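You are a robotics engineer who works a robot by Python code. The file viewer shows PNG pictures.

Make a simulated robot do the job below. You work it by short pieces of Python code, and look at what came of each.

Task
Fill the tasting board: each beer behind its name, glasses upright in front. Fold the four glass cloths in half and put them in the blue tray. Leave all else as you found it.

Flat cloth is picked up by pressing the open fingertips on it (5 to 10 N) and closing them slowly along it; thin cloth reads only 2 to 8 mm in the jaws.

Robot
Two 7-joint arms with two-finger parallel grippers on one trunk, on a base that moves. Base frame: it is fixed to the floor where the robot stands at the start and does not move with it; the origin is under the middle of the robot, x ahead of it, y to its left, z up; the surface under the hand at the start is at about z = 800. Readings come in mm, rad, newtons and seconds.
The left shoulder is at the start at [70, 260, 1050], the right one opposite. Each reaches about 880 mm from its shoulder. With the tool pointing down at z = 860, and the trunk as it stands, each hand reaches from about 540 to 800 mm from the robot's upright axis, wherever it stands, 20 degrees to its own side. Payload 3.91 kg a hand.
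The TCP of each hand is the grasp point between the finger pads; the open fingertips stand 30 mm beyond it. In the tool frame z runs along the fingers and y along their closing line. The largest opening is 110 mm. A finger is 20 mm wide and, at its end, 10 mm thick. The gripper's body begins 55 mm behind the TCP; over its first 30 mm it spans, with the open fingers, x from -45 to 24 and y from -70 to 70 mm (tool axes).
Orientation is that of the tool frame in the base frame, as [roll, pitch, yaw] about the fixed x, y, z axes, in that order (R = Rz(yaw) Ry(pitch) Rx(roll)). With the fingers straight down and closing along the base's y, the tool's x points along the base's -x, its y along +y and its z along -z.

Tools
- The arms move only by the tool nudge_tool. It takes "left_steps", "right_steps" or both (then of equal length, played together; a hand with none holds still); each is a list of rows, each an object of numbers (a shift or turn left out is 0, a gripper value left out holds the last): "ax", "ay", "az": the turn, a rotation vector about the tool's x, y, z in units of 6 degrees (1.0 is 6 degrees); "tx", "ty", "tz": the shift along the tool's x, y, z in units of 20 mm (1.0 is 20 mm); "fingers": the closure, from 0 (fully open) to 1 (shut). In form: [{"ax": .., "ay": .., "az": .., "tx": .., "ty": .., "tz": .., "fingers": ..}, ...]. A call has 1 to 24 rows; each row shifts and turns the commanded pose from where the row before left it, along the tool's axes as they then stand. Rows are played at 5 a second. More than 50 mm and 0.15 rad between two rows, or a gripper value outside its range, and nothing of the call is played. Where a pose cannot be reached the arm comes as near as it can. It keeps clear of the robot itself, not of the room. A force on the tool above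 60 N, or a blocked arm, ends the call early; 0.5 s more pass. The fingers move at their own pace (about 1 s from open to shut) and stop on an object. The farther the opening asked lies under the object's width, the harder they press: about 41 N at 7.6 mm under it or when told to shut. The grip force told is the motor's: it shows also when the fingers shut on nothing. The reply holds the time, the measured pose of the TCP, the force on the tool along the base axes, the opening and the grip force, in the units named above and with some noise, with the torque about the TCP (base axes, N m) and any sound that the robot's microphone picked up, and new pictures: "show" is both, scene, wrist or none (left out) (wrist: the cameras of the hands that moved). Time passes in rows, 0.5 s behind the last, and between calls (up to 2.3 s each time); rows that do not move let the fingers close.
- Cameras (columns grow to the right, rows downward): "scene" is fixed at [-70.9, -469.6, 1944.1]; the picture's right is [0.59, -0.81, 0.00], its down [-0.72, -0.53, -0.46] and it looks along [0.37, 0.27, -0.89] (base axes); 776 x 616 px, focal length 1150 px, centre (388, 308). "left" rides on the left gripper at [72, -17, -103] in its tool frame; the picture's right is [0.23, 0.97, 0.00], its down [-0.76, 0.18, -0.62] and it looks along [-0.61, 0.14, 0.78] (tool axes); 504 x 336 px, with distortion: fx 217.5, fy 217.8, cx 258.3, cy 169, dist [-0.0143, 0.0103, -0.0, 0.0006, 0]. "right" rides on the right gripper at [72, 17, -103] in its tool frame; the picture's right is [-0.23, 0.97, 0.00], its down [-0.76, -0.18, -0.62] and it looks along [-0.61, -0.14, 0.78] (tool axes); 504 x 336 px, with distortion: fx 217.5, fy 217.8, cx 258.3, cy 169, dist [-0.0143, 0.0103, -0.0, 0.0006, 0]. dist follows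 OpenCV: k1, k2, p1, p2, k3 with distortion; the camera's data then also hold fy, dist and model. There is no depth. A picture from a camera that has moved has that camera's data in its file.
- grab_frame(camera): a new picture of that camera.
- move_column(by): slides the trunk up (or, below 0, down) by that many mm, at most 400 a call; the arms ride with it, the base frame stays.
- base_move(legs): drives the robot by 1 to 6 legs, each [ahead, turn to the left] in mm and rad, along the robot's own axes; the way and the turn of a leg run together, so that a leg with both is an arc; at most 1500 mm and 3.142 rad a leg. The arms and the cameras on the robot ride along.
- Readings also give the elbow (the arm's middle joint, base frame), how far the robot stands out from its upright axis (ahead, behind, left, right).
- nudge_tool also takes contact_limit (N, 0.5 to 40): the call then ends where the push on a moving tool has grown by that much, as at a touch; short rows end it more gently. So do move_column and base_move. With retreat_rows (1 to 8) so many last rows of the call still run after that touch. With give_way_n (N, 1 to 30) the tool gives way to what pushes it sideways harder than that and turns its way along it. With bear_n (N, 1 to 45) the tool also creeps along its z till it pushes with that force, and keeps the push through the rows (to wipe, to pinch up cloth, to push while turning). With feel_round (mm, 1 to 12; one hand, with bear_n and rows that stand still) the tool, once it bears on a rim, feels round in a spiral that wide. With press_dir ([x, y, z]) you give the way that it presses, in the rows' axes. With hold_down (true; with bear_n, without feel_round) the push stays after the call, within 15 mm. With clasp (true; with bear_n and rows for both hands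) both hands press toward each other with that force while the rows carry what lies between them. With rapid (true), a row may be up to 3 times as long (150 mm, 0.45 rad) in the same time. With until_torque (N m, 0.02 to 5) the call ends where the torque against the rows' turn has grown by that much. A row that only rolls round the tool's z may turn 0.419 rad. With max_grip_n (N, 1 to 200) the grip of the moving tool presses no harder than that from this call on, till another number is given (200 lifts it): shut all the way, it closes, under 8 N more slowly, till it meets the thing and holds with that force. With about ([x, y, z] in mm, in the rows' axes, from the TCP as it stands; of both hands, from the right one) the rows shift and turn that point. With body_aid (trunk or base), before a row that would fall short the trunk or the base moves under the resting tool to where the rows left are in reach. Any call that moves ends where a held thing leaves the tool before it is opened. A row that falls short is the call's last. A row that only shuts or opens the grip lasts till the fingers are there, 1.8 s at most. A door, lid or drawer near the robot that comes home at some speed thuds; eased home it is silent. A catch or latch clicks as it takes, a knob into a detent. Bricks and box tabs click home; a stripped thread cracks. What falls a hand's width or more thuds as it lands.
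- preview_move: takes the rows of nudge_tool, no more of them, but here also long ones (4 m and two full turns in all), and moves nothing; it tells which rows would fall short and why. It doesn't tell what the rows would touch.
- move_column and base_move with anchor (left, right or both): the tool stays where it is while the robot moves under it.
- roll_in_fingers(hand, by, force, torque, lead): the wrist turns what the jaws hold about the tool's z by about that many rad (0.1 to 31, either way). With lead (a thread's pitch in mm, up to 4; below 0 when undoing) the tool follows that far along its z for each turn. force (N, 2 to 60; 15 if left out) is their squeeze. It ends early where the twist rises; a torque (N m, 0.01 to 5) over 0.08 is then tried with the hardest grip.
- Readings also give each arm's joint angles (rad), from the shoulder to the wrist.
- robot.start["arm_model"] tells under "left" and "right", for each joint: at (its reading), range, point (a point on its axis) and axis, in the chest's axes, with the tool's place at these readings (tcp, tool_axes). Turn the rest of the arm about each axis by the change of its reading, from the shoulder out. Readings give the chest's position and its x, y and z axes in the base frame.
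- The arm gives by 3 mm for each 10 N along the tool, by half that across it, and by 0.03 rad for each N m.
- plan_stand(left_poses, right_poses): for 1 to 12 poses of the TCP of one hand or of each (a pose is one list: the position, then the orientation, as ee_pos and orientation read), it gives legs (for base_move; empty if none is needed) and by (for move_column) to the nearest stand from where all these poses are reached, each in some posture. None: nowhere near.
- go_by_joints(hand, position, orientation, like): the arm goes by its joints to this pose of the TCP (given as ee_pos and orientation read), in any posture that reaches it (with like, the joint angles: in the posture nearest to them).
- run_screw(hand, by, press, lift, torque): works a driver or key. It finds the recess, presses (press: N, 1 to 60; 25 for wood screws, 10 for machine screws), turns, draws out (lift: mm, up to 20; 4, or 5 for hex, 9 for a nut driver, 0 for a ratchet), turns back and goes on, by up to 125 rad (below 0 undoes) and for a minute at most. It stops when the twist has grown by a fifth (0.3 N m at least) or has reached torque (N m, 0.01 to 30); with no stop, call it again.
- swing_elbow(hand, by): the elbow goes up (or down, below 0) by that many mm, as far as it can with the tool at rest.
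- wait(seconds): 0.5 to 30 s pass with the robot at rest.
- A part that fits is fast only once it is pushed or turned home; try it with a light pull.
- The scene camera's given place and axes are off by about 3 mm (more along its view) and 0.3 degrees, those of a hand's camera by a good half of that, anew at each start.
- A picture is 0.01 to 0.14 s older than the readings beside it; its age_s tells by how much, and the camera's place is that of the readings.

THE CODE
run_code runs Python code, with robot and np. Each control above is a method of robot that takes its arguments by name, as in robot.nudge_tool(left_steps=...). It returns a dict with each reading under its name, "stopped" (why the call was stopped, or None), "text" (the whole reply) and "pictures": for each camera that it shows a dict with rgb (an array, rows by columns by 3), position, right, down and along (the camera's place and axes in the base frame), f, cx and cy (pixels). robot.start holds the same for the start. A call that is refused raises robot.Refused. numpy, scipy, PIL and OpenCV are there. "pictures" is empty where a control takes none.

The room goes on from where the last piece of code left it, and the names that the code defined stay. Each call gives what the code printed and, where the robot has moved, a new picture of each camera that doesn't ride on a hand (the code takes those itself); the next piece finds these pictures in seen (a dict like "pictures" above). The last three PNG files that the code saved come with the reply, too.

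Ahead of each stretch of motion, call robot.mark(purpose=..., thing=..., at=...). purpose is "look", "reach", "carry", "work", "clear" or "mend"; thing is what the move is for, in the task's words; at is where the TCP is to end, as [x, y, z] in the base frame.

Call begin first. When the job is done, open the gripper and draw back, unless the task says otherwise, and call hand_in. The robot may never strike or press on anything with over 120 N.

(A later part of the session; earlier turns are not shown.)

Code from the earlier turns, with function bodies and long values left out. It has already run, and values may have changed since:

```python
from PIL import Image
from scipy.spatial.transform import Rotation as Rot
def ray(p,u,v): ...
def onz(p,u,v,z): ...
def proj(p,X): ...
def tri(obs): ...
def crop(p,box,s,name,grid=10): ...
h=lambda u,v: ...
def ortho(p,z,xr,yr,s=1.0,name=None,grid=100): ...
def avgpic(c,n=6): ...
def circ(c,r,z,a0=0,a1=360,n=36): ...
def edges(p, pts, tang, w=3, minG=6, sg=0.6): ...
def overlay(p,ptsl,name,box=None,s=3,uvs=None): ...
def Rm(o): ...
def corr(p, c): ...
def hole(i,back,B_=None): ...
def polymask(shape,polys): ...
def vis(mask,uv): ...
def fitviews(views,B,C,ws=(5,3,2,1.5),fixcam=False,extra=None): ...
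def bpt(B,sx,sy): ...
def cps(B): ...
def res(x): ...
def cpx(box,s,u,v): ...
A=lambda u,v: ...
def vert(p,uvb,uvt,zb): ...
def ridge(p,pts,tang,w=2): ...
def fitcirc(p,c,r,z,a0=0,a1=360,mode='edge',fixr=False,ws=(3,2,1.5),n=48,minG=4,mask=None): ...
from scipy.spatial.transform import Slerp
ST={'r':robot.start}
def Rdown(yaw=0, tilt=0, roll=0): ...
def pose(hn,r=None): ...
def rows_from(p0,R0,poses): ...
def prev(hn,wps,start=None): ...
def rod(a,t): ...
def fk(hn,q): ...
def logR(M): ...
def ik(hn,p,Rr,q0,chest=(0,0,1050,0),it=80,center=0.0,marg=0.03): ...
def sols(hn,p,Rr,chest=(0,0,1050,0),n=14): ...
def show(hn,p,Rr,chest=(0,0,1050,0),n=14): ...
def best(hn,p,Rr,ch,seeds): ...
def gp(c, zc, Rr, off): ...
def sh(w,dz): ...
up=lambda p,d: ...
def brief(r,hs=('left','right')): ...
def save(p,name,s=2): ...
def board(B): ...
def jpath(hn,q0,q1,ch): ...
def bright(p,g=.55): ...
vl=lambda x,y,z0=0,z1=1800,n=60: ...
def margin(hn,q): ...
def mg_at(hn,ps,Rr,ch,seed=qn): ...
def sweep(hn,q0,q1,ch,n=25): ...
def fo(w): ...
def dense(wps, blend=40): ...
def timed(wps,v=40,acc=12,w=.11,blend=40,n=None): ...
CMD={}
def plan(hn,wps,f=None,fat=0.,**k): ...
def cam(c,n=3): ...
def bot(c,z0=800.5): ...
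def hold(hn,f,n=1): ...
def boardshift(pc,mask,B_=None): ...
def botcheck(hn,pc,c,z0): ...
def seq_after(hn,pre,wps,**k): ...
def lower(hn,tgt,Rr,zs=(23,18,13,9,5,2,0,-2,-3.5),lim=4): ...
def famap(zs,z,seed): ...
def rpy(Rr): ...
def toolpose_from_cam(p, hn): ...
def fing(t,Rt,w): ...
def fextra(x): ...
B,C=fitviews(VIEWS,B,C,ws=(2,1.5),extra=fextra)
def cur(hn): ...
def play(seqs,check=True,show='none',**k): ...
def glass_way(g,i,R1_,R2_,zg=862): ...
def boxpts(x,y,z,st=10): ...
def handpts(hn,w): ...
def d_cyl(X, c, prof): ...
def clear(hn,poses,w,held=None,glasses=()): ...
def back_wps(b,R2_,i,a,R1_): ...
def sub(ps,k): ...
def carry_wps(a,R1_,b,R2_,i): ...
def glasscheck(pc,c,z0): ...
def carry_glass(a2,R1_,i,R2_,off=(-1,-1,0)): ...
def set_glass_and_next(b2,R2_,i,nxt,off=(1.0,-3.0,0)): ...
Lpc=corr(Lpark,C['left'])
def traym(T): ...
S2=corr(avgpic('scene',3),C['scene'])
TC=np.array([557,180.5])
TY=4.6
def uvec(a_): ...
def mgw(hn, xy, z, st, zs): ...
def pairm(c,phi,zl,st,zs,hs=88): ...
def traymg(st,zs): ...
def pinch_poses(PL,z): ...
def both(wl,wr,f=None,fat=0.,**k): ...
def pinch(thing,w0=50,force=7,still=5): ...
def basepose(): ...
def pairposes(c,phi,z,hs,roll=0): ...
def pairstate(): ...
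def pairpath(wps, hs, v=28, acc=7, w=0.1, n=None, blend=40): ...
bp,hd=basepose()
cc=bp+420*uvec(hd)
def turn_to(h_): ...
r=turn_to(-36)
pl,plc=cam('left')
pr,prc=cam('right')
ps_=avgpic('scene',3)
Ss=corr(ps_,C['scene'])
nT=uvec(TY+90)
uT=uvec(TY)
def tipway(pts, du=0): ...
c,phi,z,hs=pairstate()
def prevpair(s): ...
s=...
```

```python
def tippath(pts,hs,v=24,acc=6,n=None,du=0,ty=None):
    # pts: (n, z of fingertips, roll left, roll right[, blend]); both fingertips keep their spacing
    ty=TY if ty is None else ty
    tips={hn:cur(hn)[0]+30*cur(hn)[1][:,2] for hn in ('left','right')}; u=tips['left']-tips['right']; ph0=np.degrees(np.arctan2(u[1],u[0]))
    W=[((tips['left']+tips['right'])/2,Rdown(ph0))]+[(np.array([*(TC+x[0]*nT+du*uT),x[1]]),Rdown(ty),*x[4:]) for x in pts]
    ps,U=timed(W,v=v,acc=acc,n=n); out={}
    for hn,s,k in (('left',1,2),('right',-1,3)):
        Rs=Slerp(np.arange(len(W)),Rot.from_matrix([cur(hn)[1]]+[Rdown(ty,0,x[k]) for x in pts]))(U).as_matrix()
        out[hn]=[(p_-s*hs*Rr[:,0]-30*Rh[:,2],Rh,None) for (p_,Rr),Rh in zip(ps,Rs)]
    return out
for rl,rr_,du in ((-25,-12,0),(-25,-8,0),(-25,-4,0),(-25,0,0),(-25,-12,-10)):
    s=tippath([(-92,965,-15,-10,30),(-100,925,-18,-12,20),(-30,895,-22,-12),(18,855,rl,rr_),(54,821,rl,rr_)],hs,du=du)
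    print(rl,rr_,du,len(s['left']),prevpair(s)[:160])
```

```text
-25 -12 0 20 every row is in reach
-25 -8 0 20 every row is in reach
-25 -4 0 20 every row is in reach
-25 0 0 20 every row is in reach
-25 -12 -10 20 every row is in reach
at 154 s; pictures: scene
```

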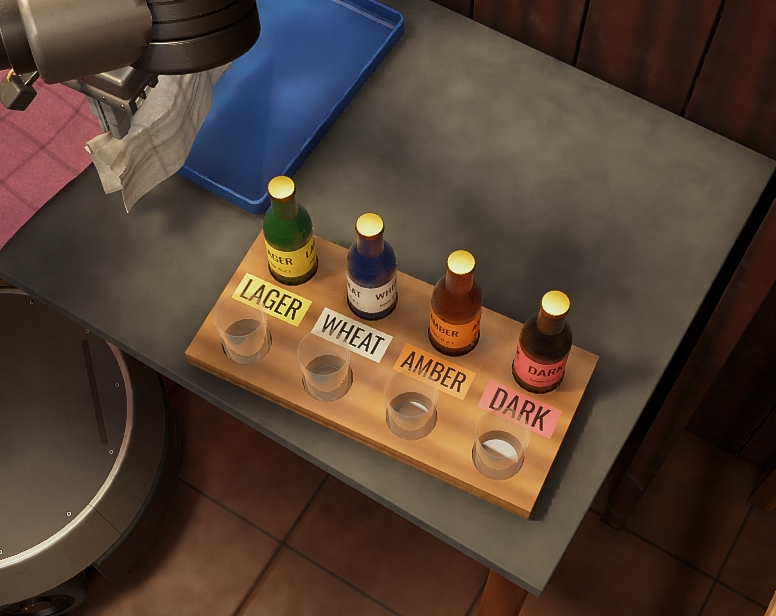

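```python
s=tippath([(-112,965,-20,-10,30),(-120,922,-22,-12,20),(-35,895,-24,-12),(16,855,-25,-12),(54,821,-25,-12)],hs); print(len(s['left']),clear('right',s['right'],2))
robot.mark(purpose='carry',thing='white glass cloth',at=s['left'][-1][0].tolist())
r=play(s)
pl,plc=cam('left'); pr,prc=cam('right'); save(pl,'a.png'); save(pr,'b.png'); ps_=avgpic('scene',3); crop(ps_,(100,0,420,240),4,'c.png')
```

```text
22 {'b0': 83, 'b1': 125, 'b2': 201, 'b3': 291, 'part': 422}
t 158.9 stopped None | chest [79.0, 445.5, 1369.5] | base [80.7, 447.3, -0.649]
  left [637.8, 254.7, 848.0] [-2.707, 0.0, -3.063] F [-2.0, -0.9, -0.1] w 2.0 g 41.0 q [1.34, 0.44, -2.32, 1.43, -0.27, -0.17, -3.01]
  right [464.6, 233.6, 850.5] [-2.936, 0.002, -3.058] F [1.7, 0.3, 0.1] w 2.0 g 41.0 q [1.19, -0.37, -2.1, 1.04, -1.21, -0.27, 2.34]
  ! left joints allow a turn about the tool's z of: [0.0, -6.283]
  ! right joints allow a turn about the tool's z of: [1.047, -0.524]
   err left [-1.2  0.7 -0.2] [0.002, 0.0, -0.002] rows 22
   err right [-0.2  0.1  0.2] [0.004, -0.002, 0.003] rows 22
at 159 s; pictures: scene, a.png, b.png, c.png
```

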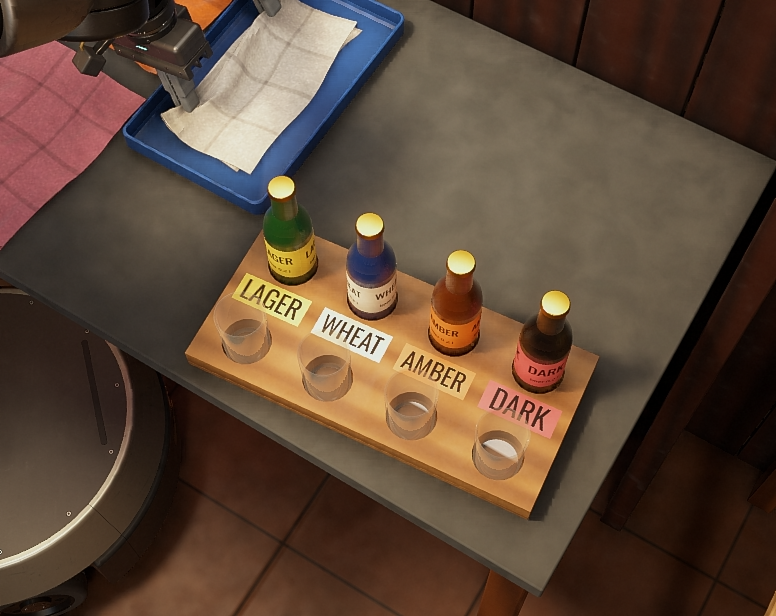

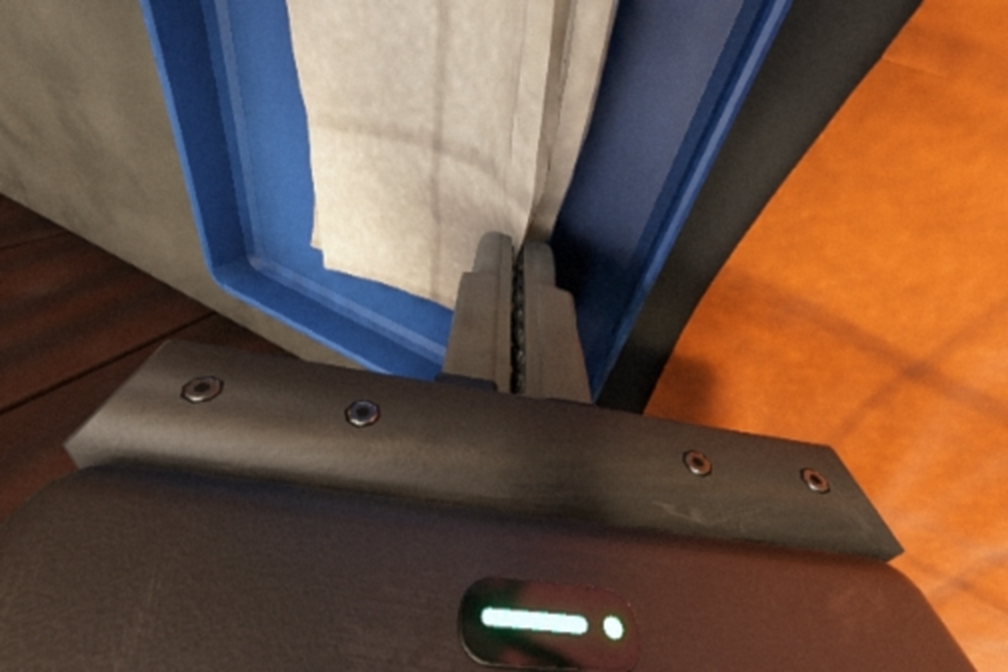

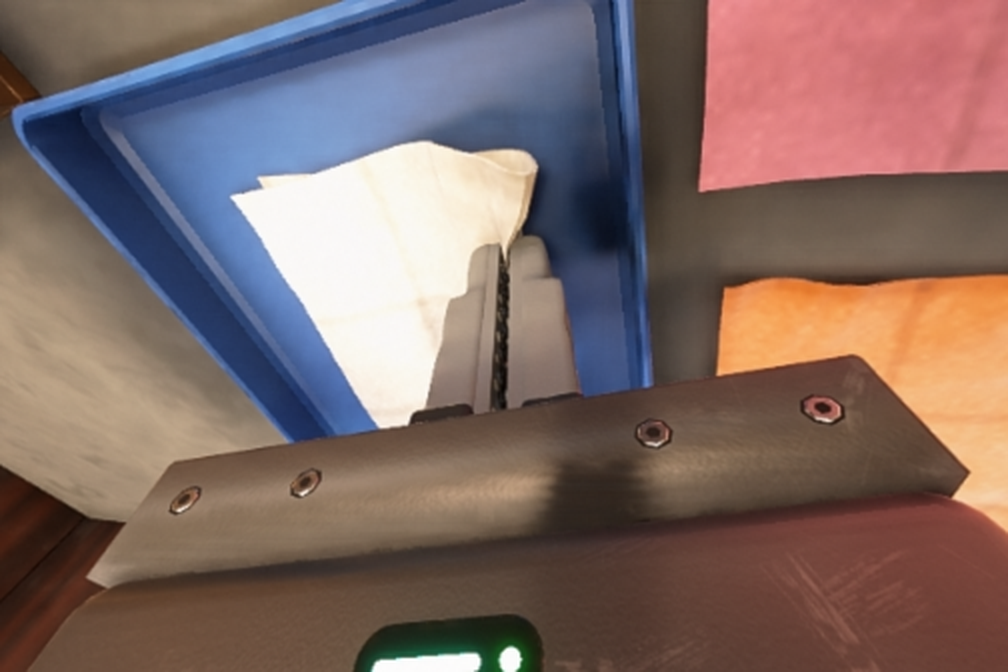

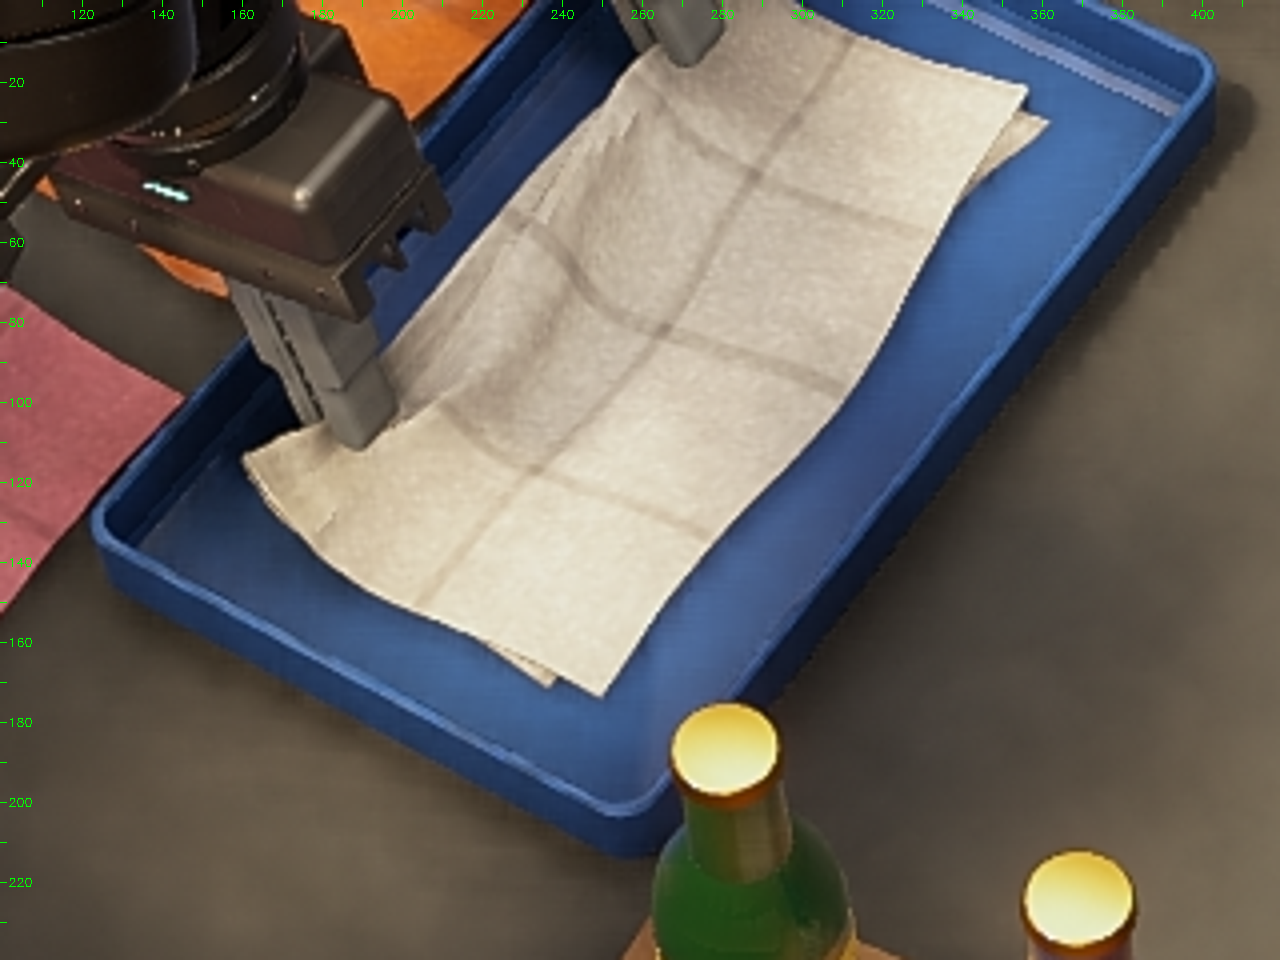

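```python
def release_and_retreat(thing,rel=62,rad=430,z=965):
    bp,hd=basepose(); PPn=pairposes(bp+rad*uvec(hd),hd+rel,z,88)
    robot.mark(purpose='clear',thing=thing,at=PPn['left'][0].tolist())
    r=play({hn:hold(hn,fo(26)) for hn in ('left','right')})
    s=both(*[[(up(cur(hn)[0],75)+[*(6*nT),0],cur(hn)[1],40),PPn[hn]] for hn in ('left','right')],f=fo(50),fat=.35,v=34,acc=7)
    return s
s=release_and_retreat('white glass cloth'); print(prevpair(s))
r=play(s)
ps_=avgpic('scene',3); crop(ps_,(100,0,420,240),4,'a.png'); pl,plc=cam('left'); pr,prc=cam('right'); save(pl,'b.png'); save(pr,'c.png')
```

```text
t 159.6 stopped None | chest [78.8, 445.9, 1369.5] | base [80.7, 447.3, -0.649]
  left [638.8, 254.8, 848.1] [-2.707, 0.0, -3.063] F [0.0, -0.4, -0.2] w 26.1 g 0.1 q [1.34, 0.43, -2.32, 1.43, -0.27, -0.17, -3.01]
  right [464.5, 233.7, 850.2] [-2.936, 0.002, -3.058] F [-0.4, -0.1, -0.1] w 26.1 g 0.1 q [1.19, -0.37, -2.1, 1.04, -1.21, -0.27, 2.34]
  ! left joints allow a turn about the tool's z of: [0.0, -6.283]
  ! right joints allow a turn about the tool's z of: [1.047, -0.524]
   err left [-0.2  0.8 -0.1] [0.002, 0.0, -0.002] rows 1
   err right [-0.3  0.2 -0.1] [0.004, -0.002, 0.003] rows 1
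every row is in reach
t 162.4 stopped None | chest [78.7, 445.5, 1370.5] | base [80.7, 447.3, -0.649]
  left [502.6, 224.3, 965.1] [-3.14, 0.002, -2.707] F [0.4, 0.3, -0.2] w 50.2 g 0.0 q [1.56, 0.12, -2.11, 1.68, -1.04, -0.07, -2.08]
  right [342.9, 150.4, 964.9] [3.142, 0.002, -2.707] F [-0.4, -0.1, 0.2] w 49.9 g 0.1 q [1.5, 0.13, -2.03, 1.96, -1.16, -0.24, 2.28]
  ! left joints allow a turn about the tool's z of: [1.047, -5.236]
  ! right joints allow a turn about the tool's z of: [0.698, -5.411]
   err left [-0.6 -0.   0.1] [-0.001, -0.002, 0.001] rows 12
   err right [-0.5 -0.1 -0.1] [0.0, -0.002, 0.001] rows 12
at 162 s; pictures: scene, a.png, b.png, c.png
```

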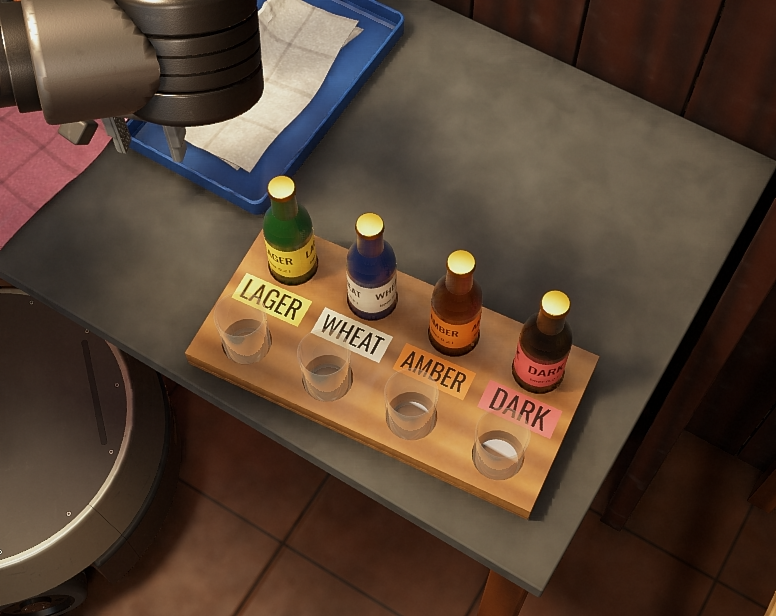

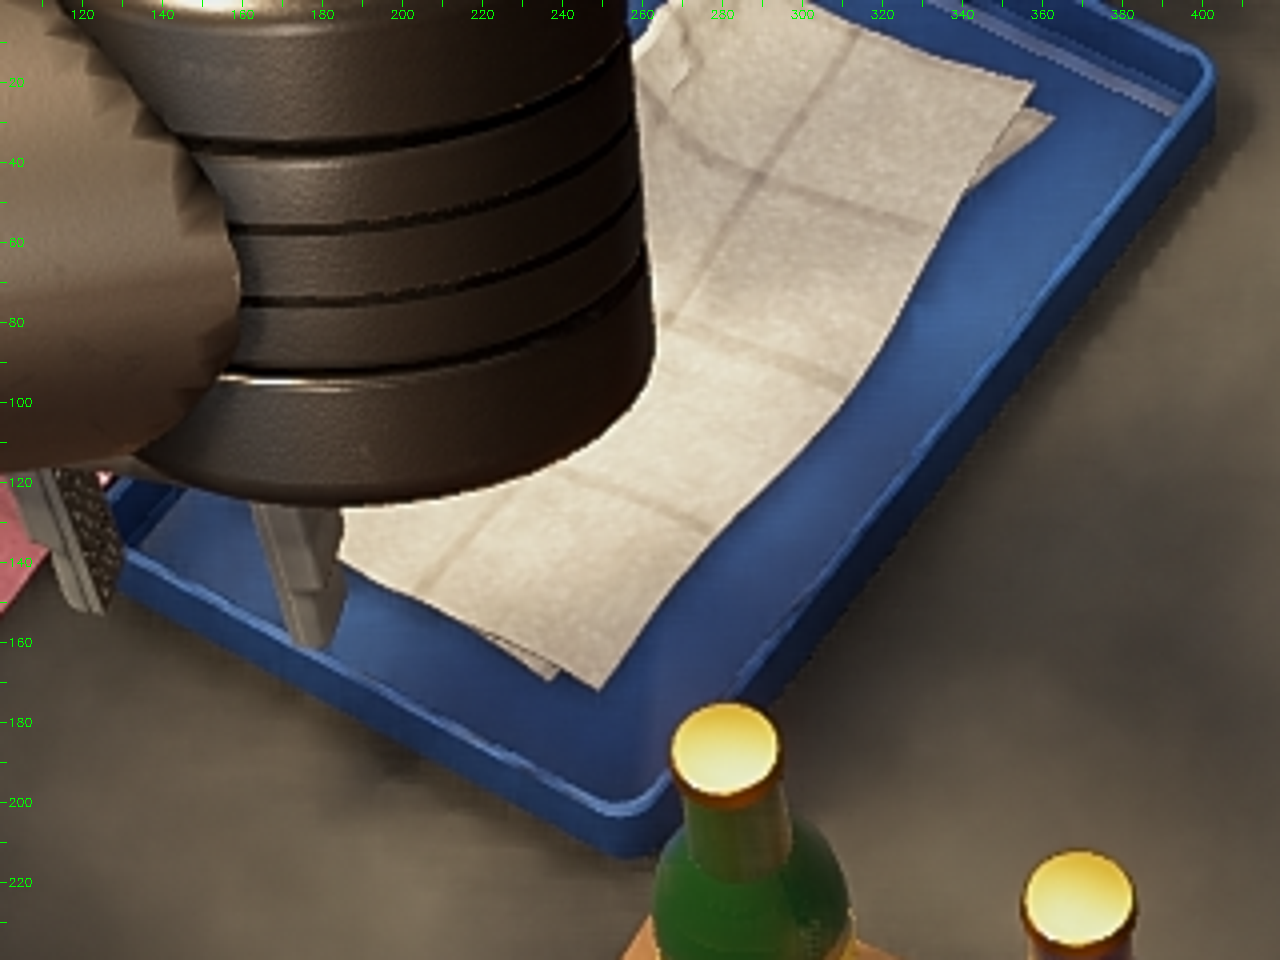

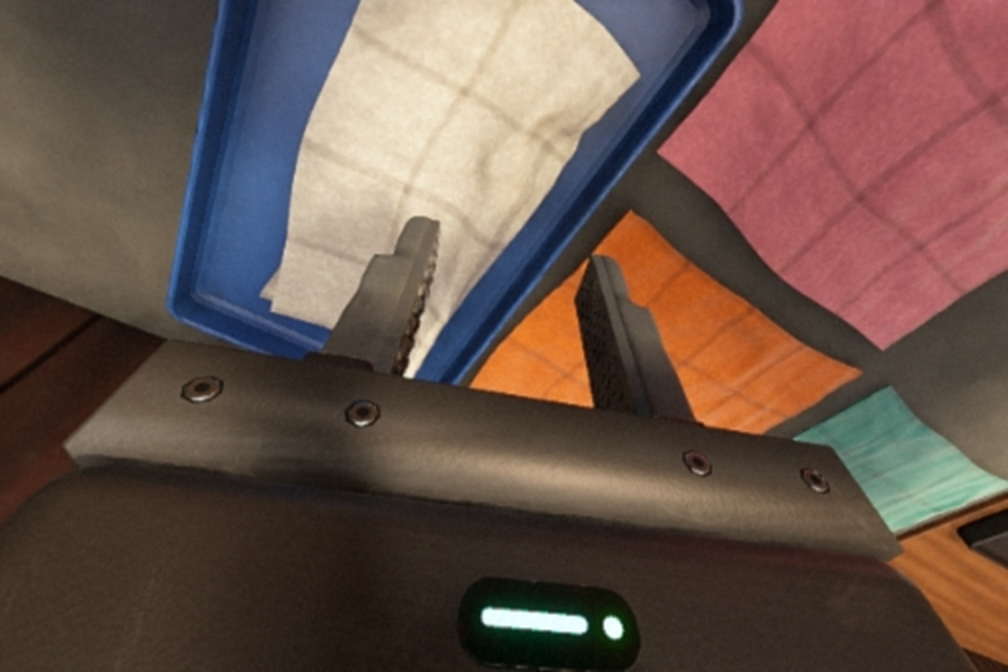

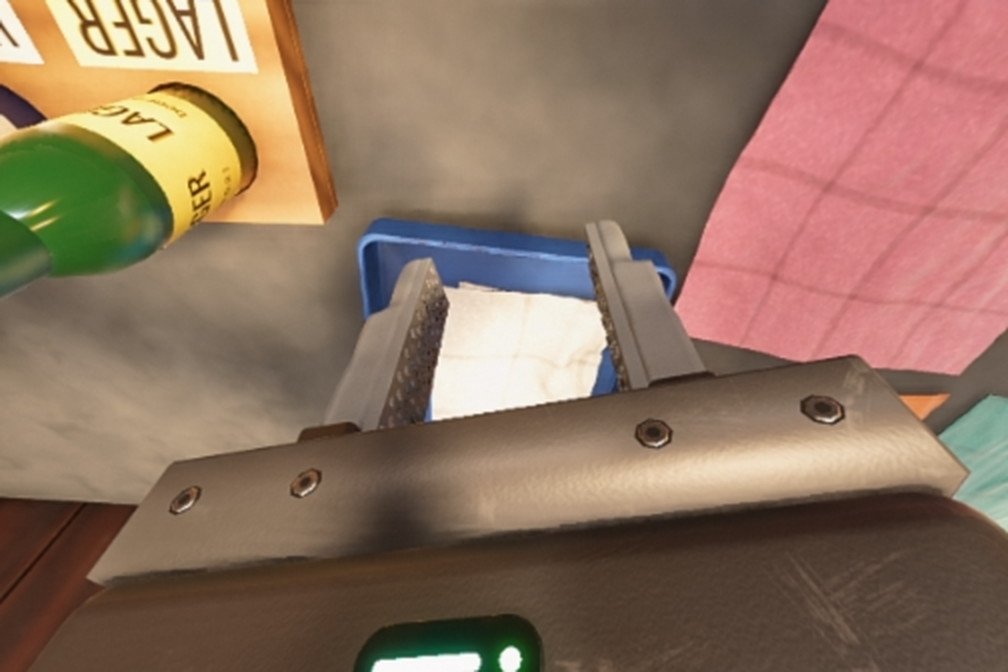

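```python
ortho(plc,808,(380,740),(60,310),3,'c.png',grid=50)
robot.mark(purpose='reach',thing='green glass cloth',at=[582,809,831])
r=turn_to(23)
pl,plc=cam('left'); pr,prc=cam('right')
ortho(plc,802,(420,760),(560,900),2.5,'a.png',grid=50); ortho(prc,802,(420,760),(560,900),2.5,'b.png',grid=50);
```

```text
t 165.6 stopped None | chest [79.0, 445.8, 1370.5] | base [79.8, 445.6, 0.417]
  left [479.4, 707.8, 965.0] [-3.142, 0.002, -1.648] F [-0.1, 0.3, 0.0] w 50.2 g 0.0 q [1.56, 0.12, -2.11, 1.68, -1.04, -0.06, -2.08]
  right [465.2, 532.4, 964.7] [3.142, 0.002, -1.648] F [0.0, -0.6, 0.4] w 49.9 g 0.0 q [1.49, 0.13, -2.03, 1.96, -1.16, -0.24, 2.29]
[377.0, 881.0, 1352.0] [600.0, 369.0, 1328.0]
at 166 s; pictures: scene, c.png, a.png, b.png
```

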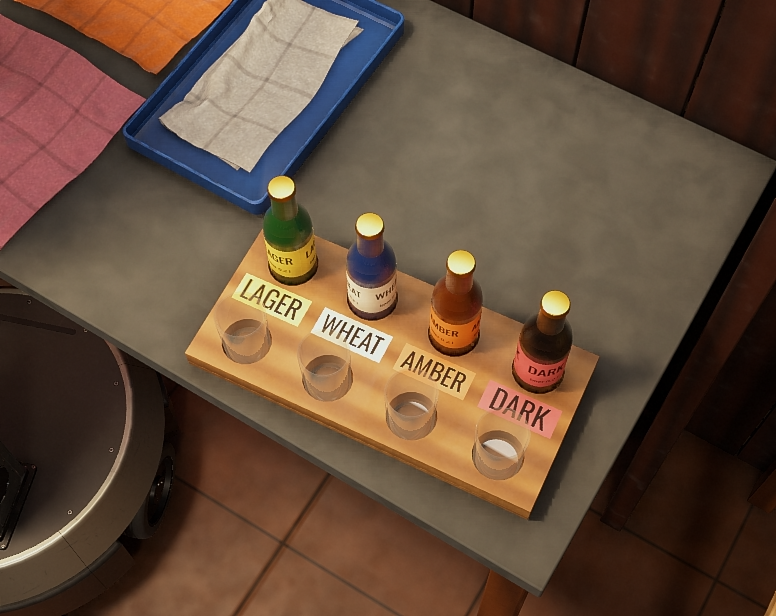

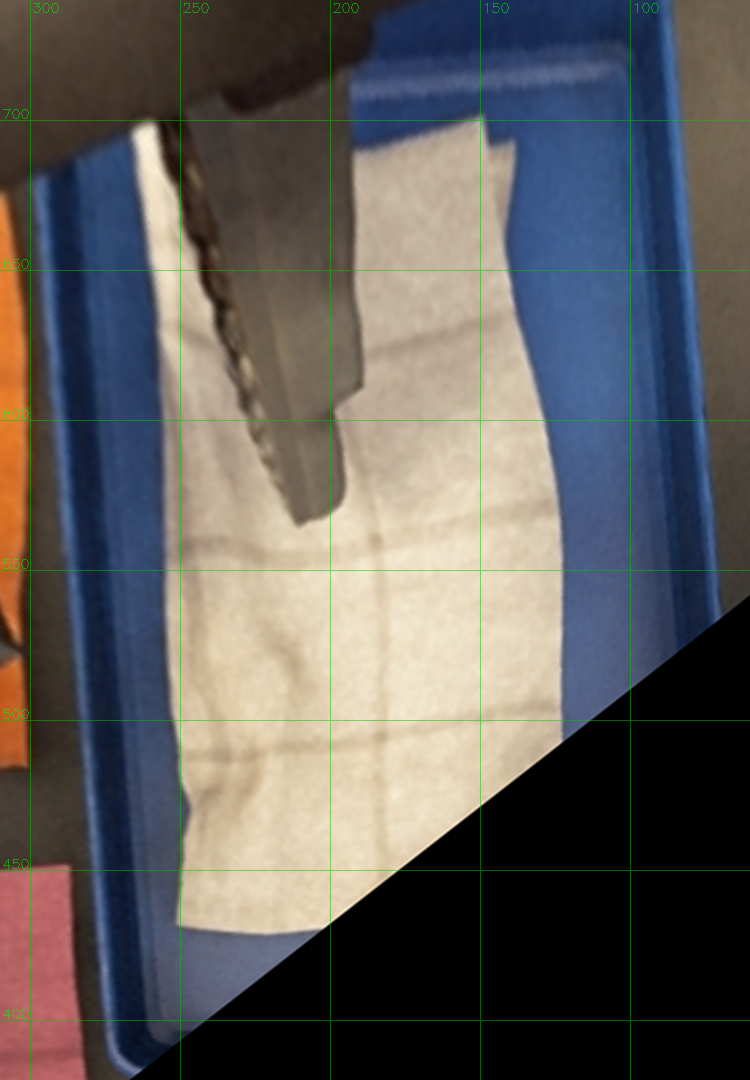

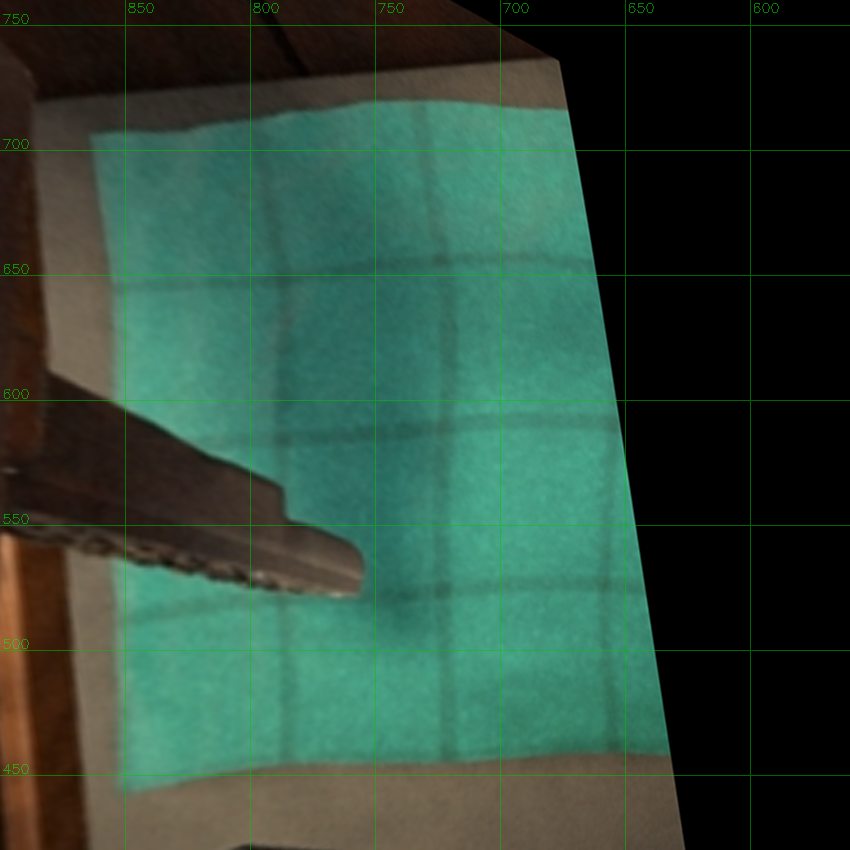

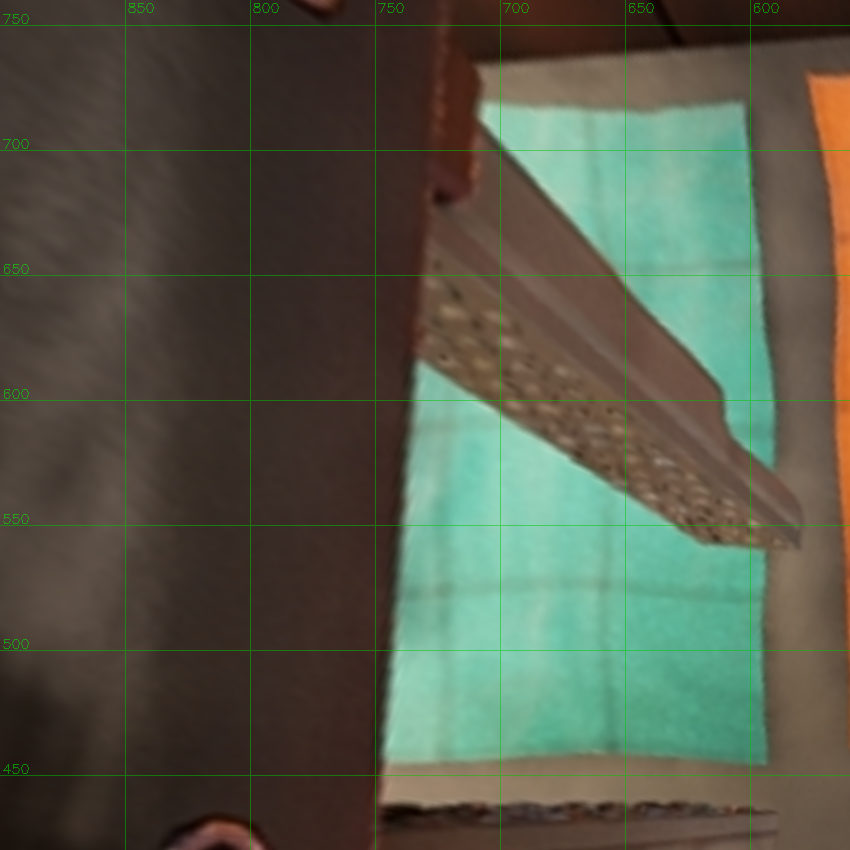

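```python
def approach_pinch(PL,thing):
    PP,ph=pinch_poses(PL,837.5)
    robot.mark(purpose='reach',thing=thing,at=PP['left'][0].tolist())
    s=both(*[[(up(PP[hn][0],65),PP[hn][1],50),PP[hn]] for hn in ('left','right')],f=fo(50),v=34,acc=7)
    r=play(s); print(r['left_elbow'],r['right_elbow'])
    return r
def lookboth(PL,a='a.png',b='b.png'):
    c=(PL['left']+PL['right'])/2; box=((c[0]-160,c[0]+160),(c[1]-165,c[1]+165))
    pl,plc=cam('left'); pr,prc=cam('right')
    ortho(plc,802,*box,2.2,a,grid=50); ortho(prc,802,*box,2.2,b,grid=50)
    Image.fromarray(np.hstack([np.array(Image.open(a)),np.array(Image.open(b))])).save(a)
    Image.fromarray(np.hstack([pl['rgb'],pr['rgb']])).resize((1512,504),Image.LANCZOS).save(b)
PL={'left':np.array([582.5,810.]),'right':np.array([588.7,634.])}
r=approach_pinch(PL,'green glass cloth')
if not r['stopped']:
    r=pinch('green glass cloth',still=4); lookboth(PL)
```

```text
t 168.2 stopped None | chest [78.7, 446.7, 1371.2] | base [79.9, 445.6, 0.417]
  left [582.5, 809.8, 837.6] [3.142, -0.002, -1.536] F [-0.1, 0.3, 0.2] w 50.2 g 0.1 q [1.26, -0.07, -2.34, 0.65, -0.84, 0.34, -2.55]
  right [588.8, 634.7, 837.9] [3.14, -0.002, -1.534] F [0.0, -0.4, 0.1] w 49.9 g 0.0 q [1.26, -0.15, -2.2, 0.86, -0.93, 0.11, 1.52]
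  ! left joints allow a turn about the tool's z of: [0.524, -6.283]
  ! right joints allow a turn about the tool's z of: [3.491, -4.712]
   err left [ 0.  -0.2  0.1] [-0.002, -0.0, -0.0] rows 11
   err right [0.1 0.7 0.4] [-0.002, 0.002, 0.002] rows 11
[379.0, 810.0, 1237.0] [532.0, 450.0, 1240.0]
t 176.7 stopped None | chest [76.7, 445.8, 1371.2] | base [79.9, 445.6, 0.417]
  left [581.8, 810.2, 831.2] [-3.138, 0.002, -1.532] F [-0.7, -0.1, 6.5] w 8.4 g 18.9 q [1.24, -0.09, -2.36, 0.6, -0.82, 0.36, -2.55]
  right [587.6, 634.7, 830.6] [-3.138, 0.003, -1.532] F [-0.8, 0.3, 7.9] w 2.0 g 41.2 q [1.24, -0.16, -2.2, 0.83, -0.92, 0.11, 1.51]
  ! left joints allow a turn about the tool's z of: [0.524, -5.934]
  ! right joints allow a turn about the tool's z of: [3.491, -4.712]
at 177 s; pictures: scene, a.png, b.png
```

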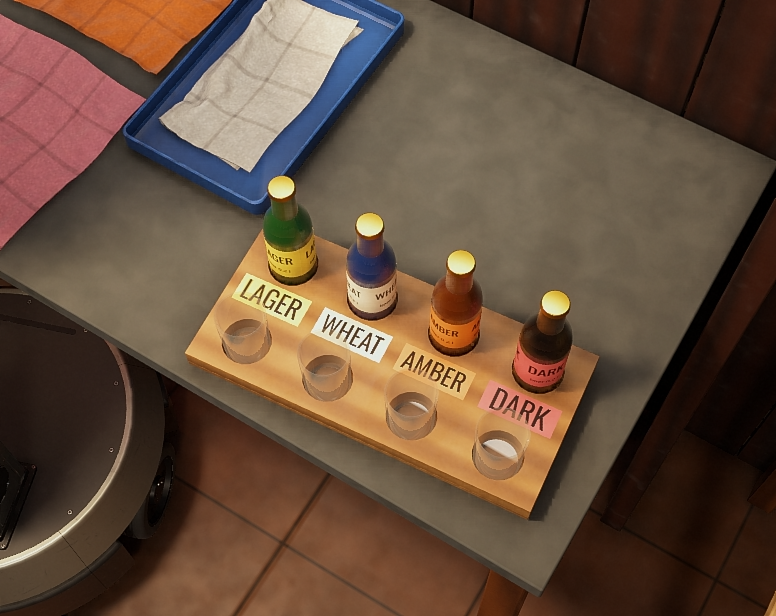

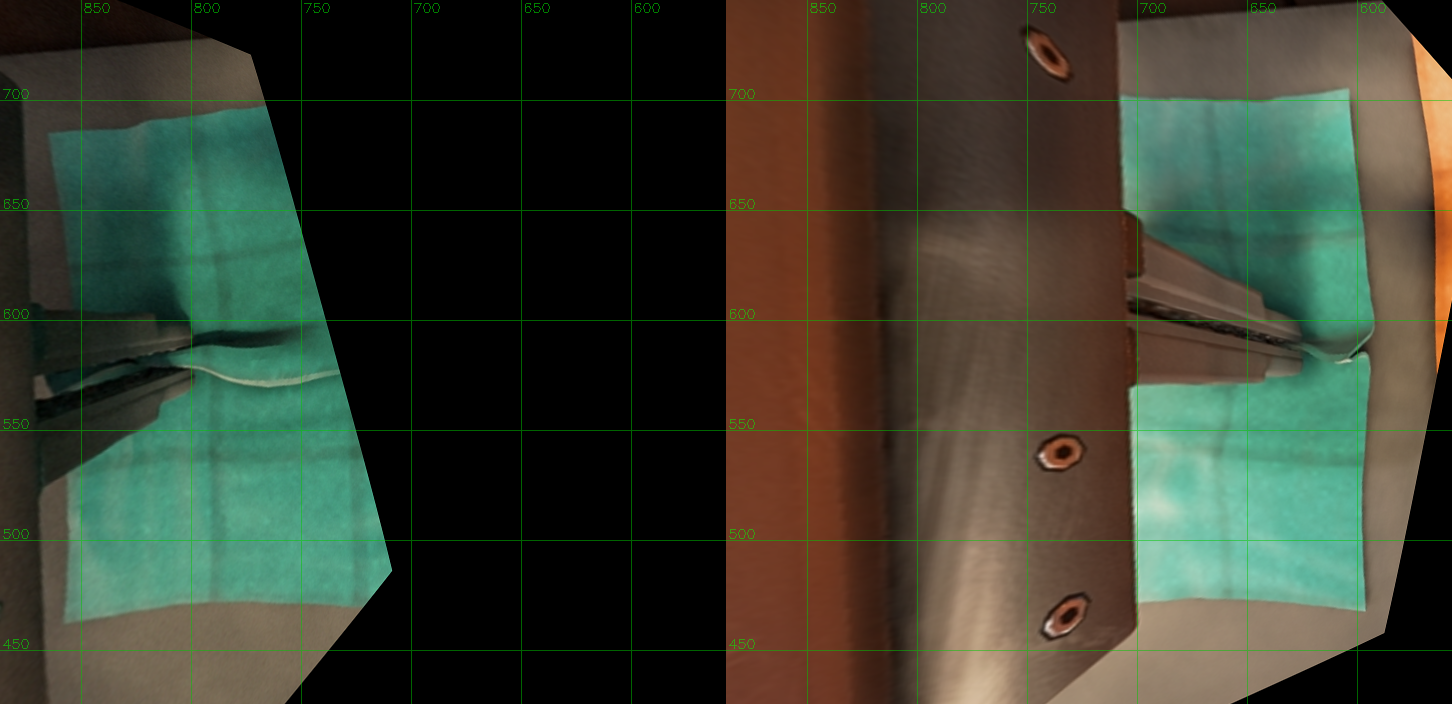

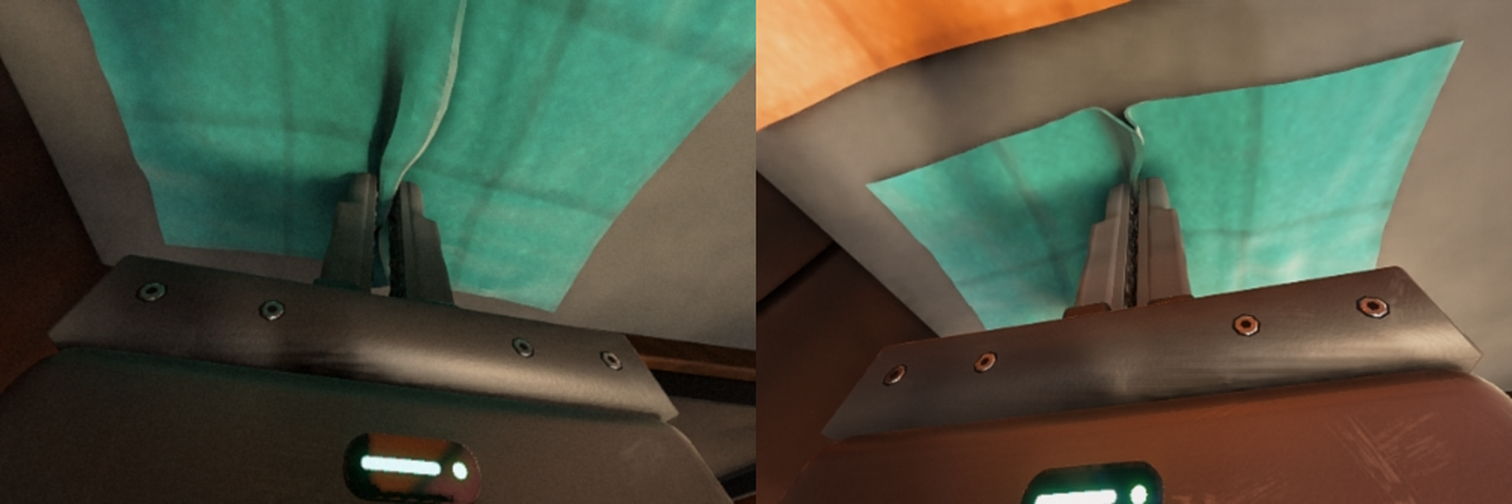

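```python
r=robot.wait(seconds=0.6); brief(r)
pl,plc=cam('left'); crop(plc,(200,60,330,210),6,'a.png')
```

```text
t 177.3 stopped None | chest [76.6, 445.7, 1371.2] | base [79.9, 445.6, 0.417]
  left [581.8, 810.2, 831.2] [-3.138, 0.002, -1.532] F [-0.7, 0.2, 6.3] w 8.4 g 19.0 q [1.24, -0.09, -2.36, 0.6, -0.82, 0.36, -2.55]
  right [587.6, 634.7, 830.6] [-3.136, 0.003, -1.532] F [-0.8, 0.0, 9.0] w 2.0 g 41.5 q [1.24, -0.16, -2.2, 0.83, -0.92, 0.11, 1.5]
at 177 s; pictures: scene, a.png
```

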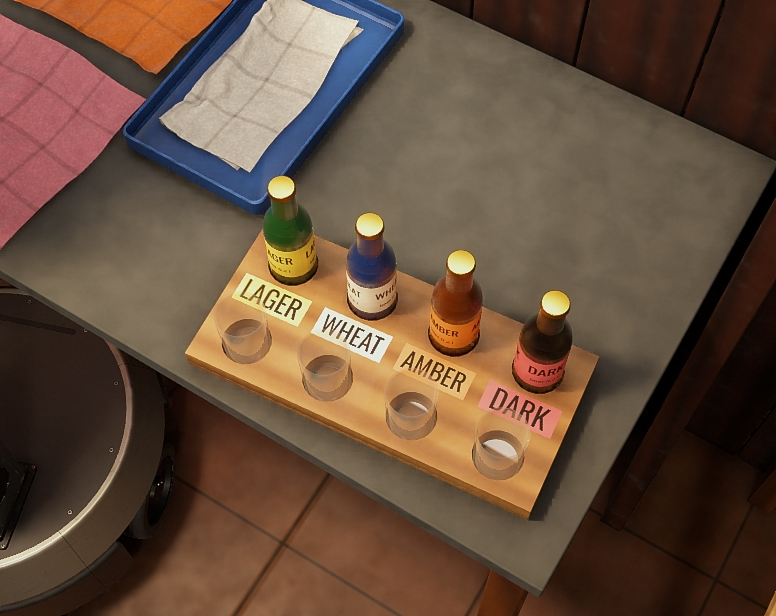

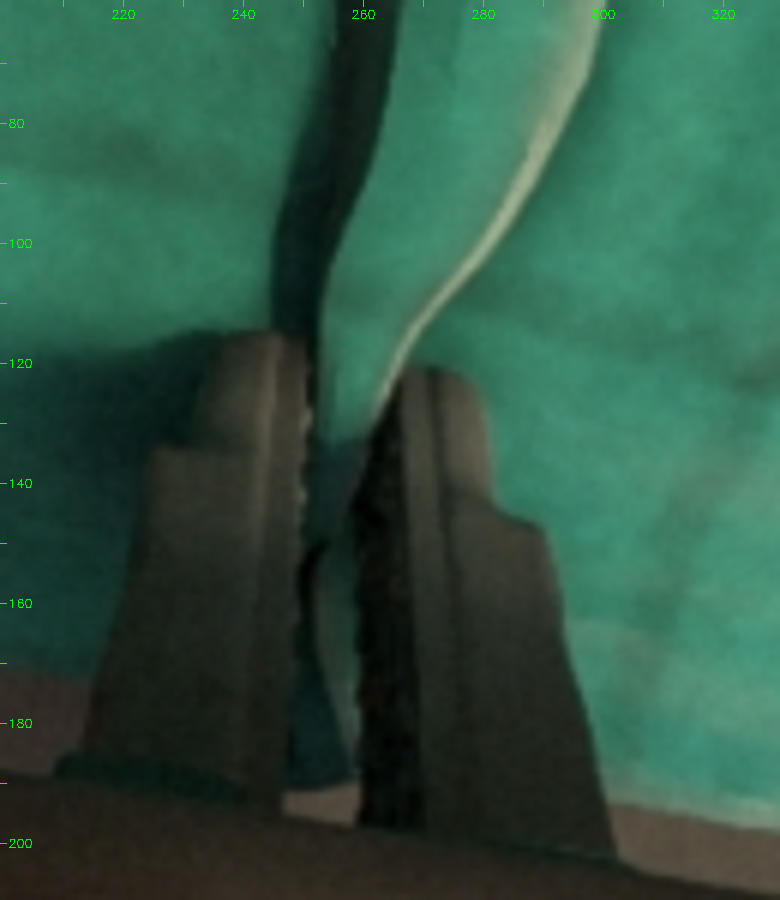

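```python
def lift_cloth(thing,rel=46,rad=420):
    c,phi,z,hs=pairstate(); bp,hd=basepose()
    cc=bp+rad*uvec(hd)
    s=pairpath([(c,phi,z+130,0,50),(cc,hd+rel,1002,0)],hs-0.7,v=24,acc=6)
    for hn in s: s[hn]=[(x[0],x[1],1.0) for x in s[hn]]
    robot.mark(purpose='work',thing=thing,at=s['left'][-1][0].tolist())
    r=play(s); CMD.clear(); print(r['left_elbow'],r['right_elbow'])
    pl,plc=cam('left'); pr,prc=cam('right'); Image.fromarray(np.hstack([pl['rgb'],pr['rgb']])).resize((1512,504),Image.LANCZOS).save('a.png')
    return r
r=lift_cloth('green glass cloth',rad=440)
```

```text
t 180.6 stopped None | chest [78.6, 446.3, 1371.1] | base [79.9, 445.6, 0.417]
  left [511.8, 706.4, 998.5] [-3.136, -0.003, -1.916] F [-0.3, -0.9, -0.1] w 2.3 g 41.8 q [1.65, 0.07, -2.12, 1.61, -1.02, 0.06, -2.37]
  right [452.3, 541.8, 998.7] [3.138, -0.002, -1.918] F [0.8, 0.7, 0.2] w 2.0 g 40.3 q [1.54, 0.1, -1.96, 2.02, -1.22, -0.19, 2.65]
  ! left joints allow a turn about the tool's z of: [0.698, -5.411]
  ! right joints allow a turn about the tool's z of: [0.349, -5.76]
   err left [-0.4  0.6 -3.5] [-0.005, -0.004, 0.006] rows 15
   err right [ 0.1  0.  -3.3] [-0.001, 0.004, 0.004] rows 15
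[385.0, 866.0, 1385.0] [598.0, 379.0, 1349.0]
at 181 s; pictures: scene, a.png
```

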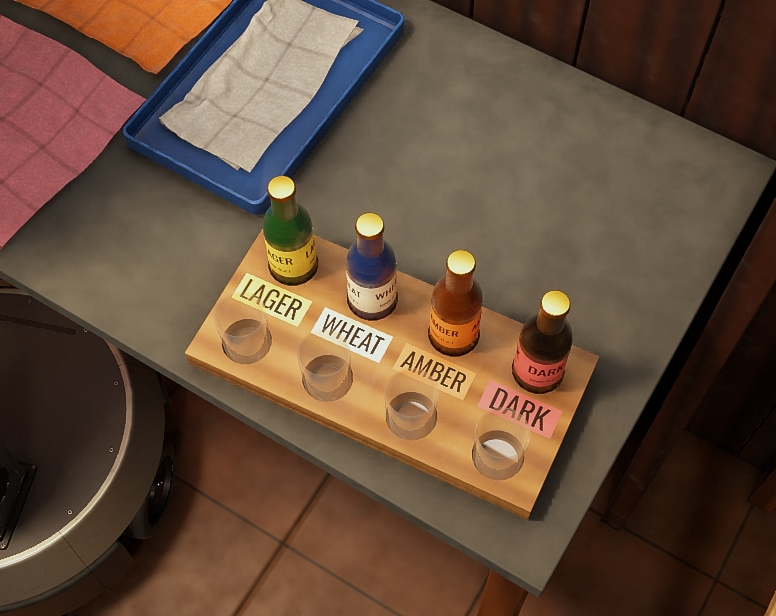

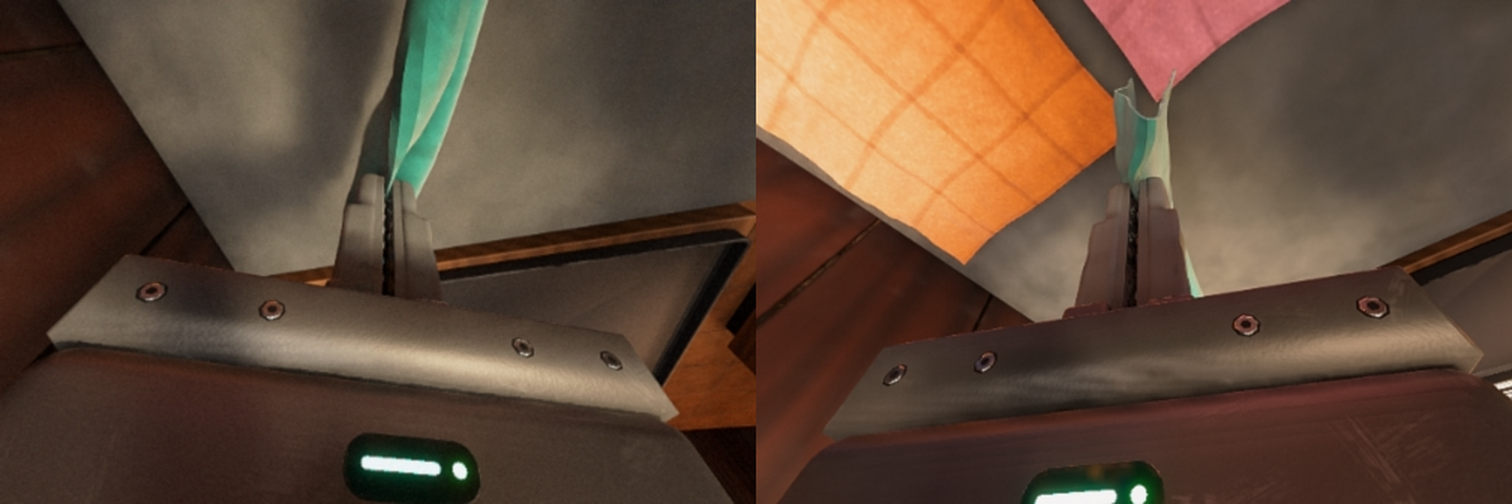

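```python
robot.mark(purpose='carry',thing='green glass cloth',at=[639,250,855])
r=turn_to(-34.5)
pl,plc=cam('left'); pr,prc=cam('right'); Image.fromarray(np.hstack([pl['rgb'],pr['rgb']])).resize((1512,504),Image.LANCZOS).save('a.png')
ps_=avgpic('scene',3); crop(ps_,(60,0,380,240),4,'b.png')
c,phi,z,hs=pairstate()
s=tippath([(-112,965,-20,-10,30),(-120,923,-22,-12,20),(-35,898,-24,-13),(14,860,-24,-14),(51,827,-24,-14)],hs); print(len(s['left']),prevpair(s),clear('right',s['right'],2))
```

```text
t 184.0 stopped None | chest [79.3, 446.8, 1371.1] | base [77.2, 448.3, -0.593]
  left [530.2, 218.8, 998.4] [-3.142, -0.002, -2.93] F [-0.4, -0.1, 0.0] w 2.3 g 40.5 q [1.65, 0.07, -2.13, 1.6, -1.02, 0.07, -2.38]
  right [360.0, 182.3, 997.7] [3.138, -0.003, -2.93] F [0.1, -0.4, 0.0] w 2.0 g 41.1 q [1.54, 0.1, -1.96, 2.01, -1.22, -0.19, 2.65]
[596.0, 410.0, 1385.0] [300.0, -28.0, 1348.0]
21 every row is in reach {'b0': 85, 'b1': 125, 'b2': 204, 'b3': 293, 'part': 422}
at 185 s; pictures: scene, a.png, b.png
```

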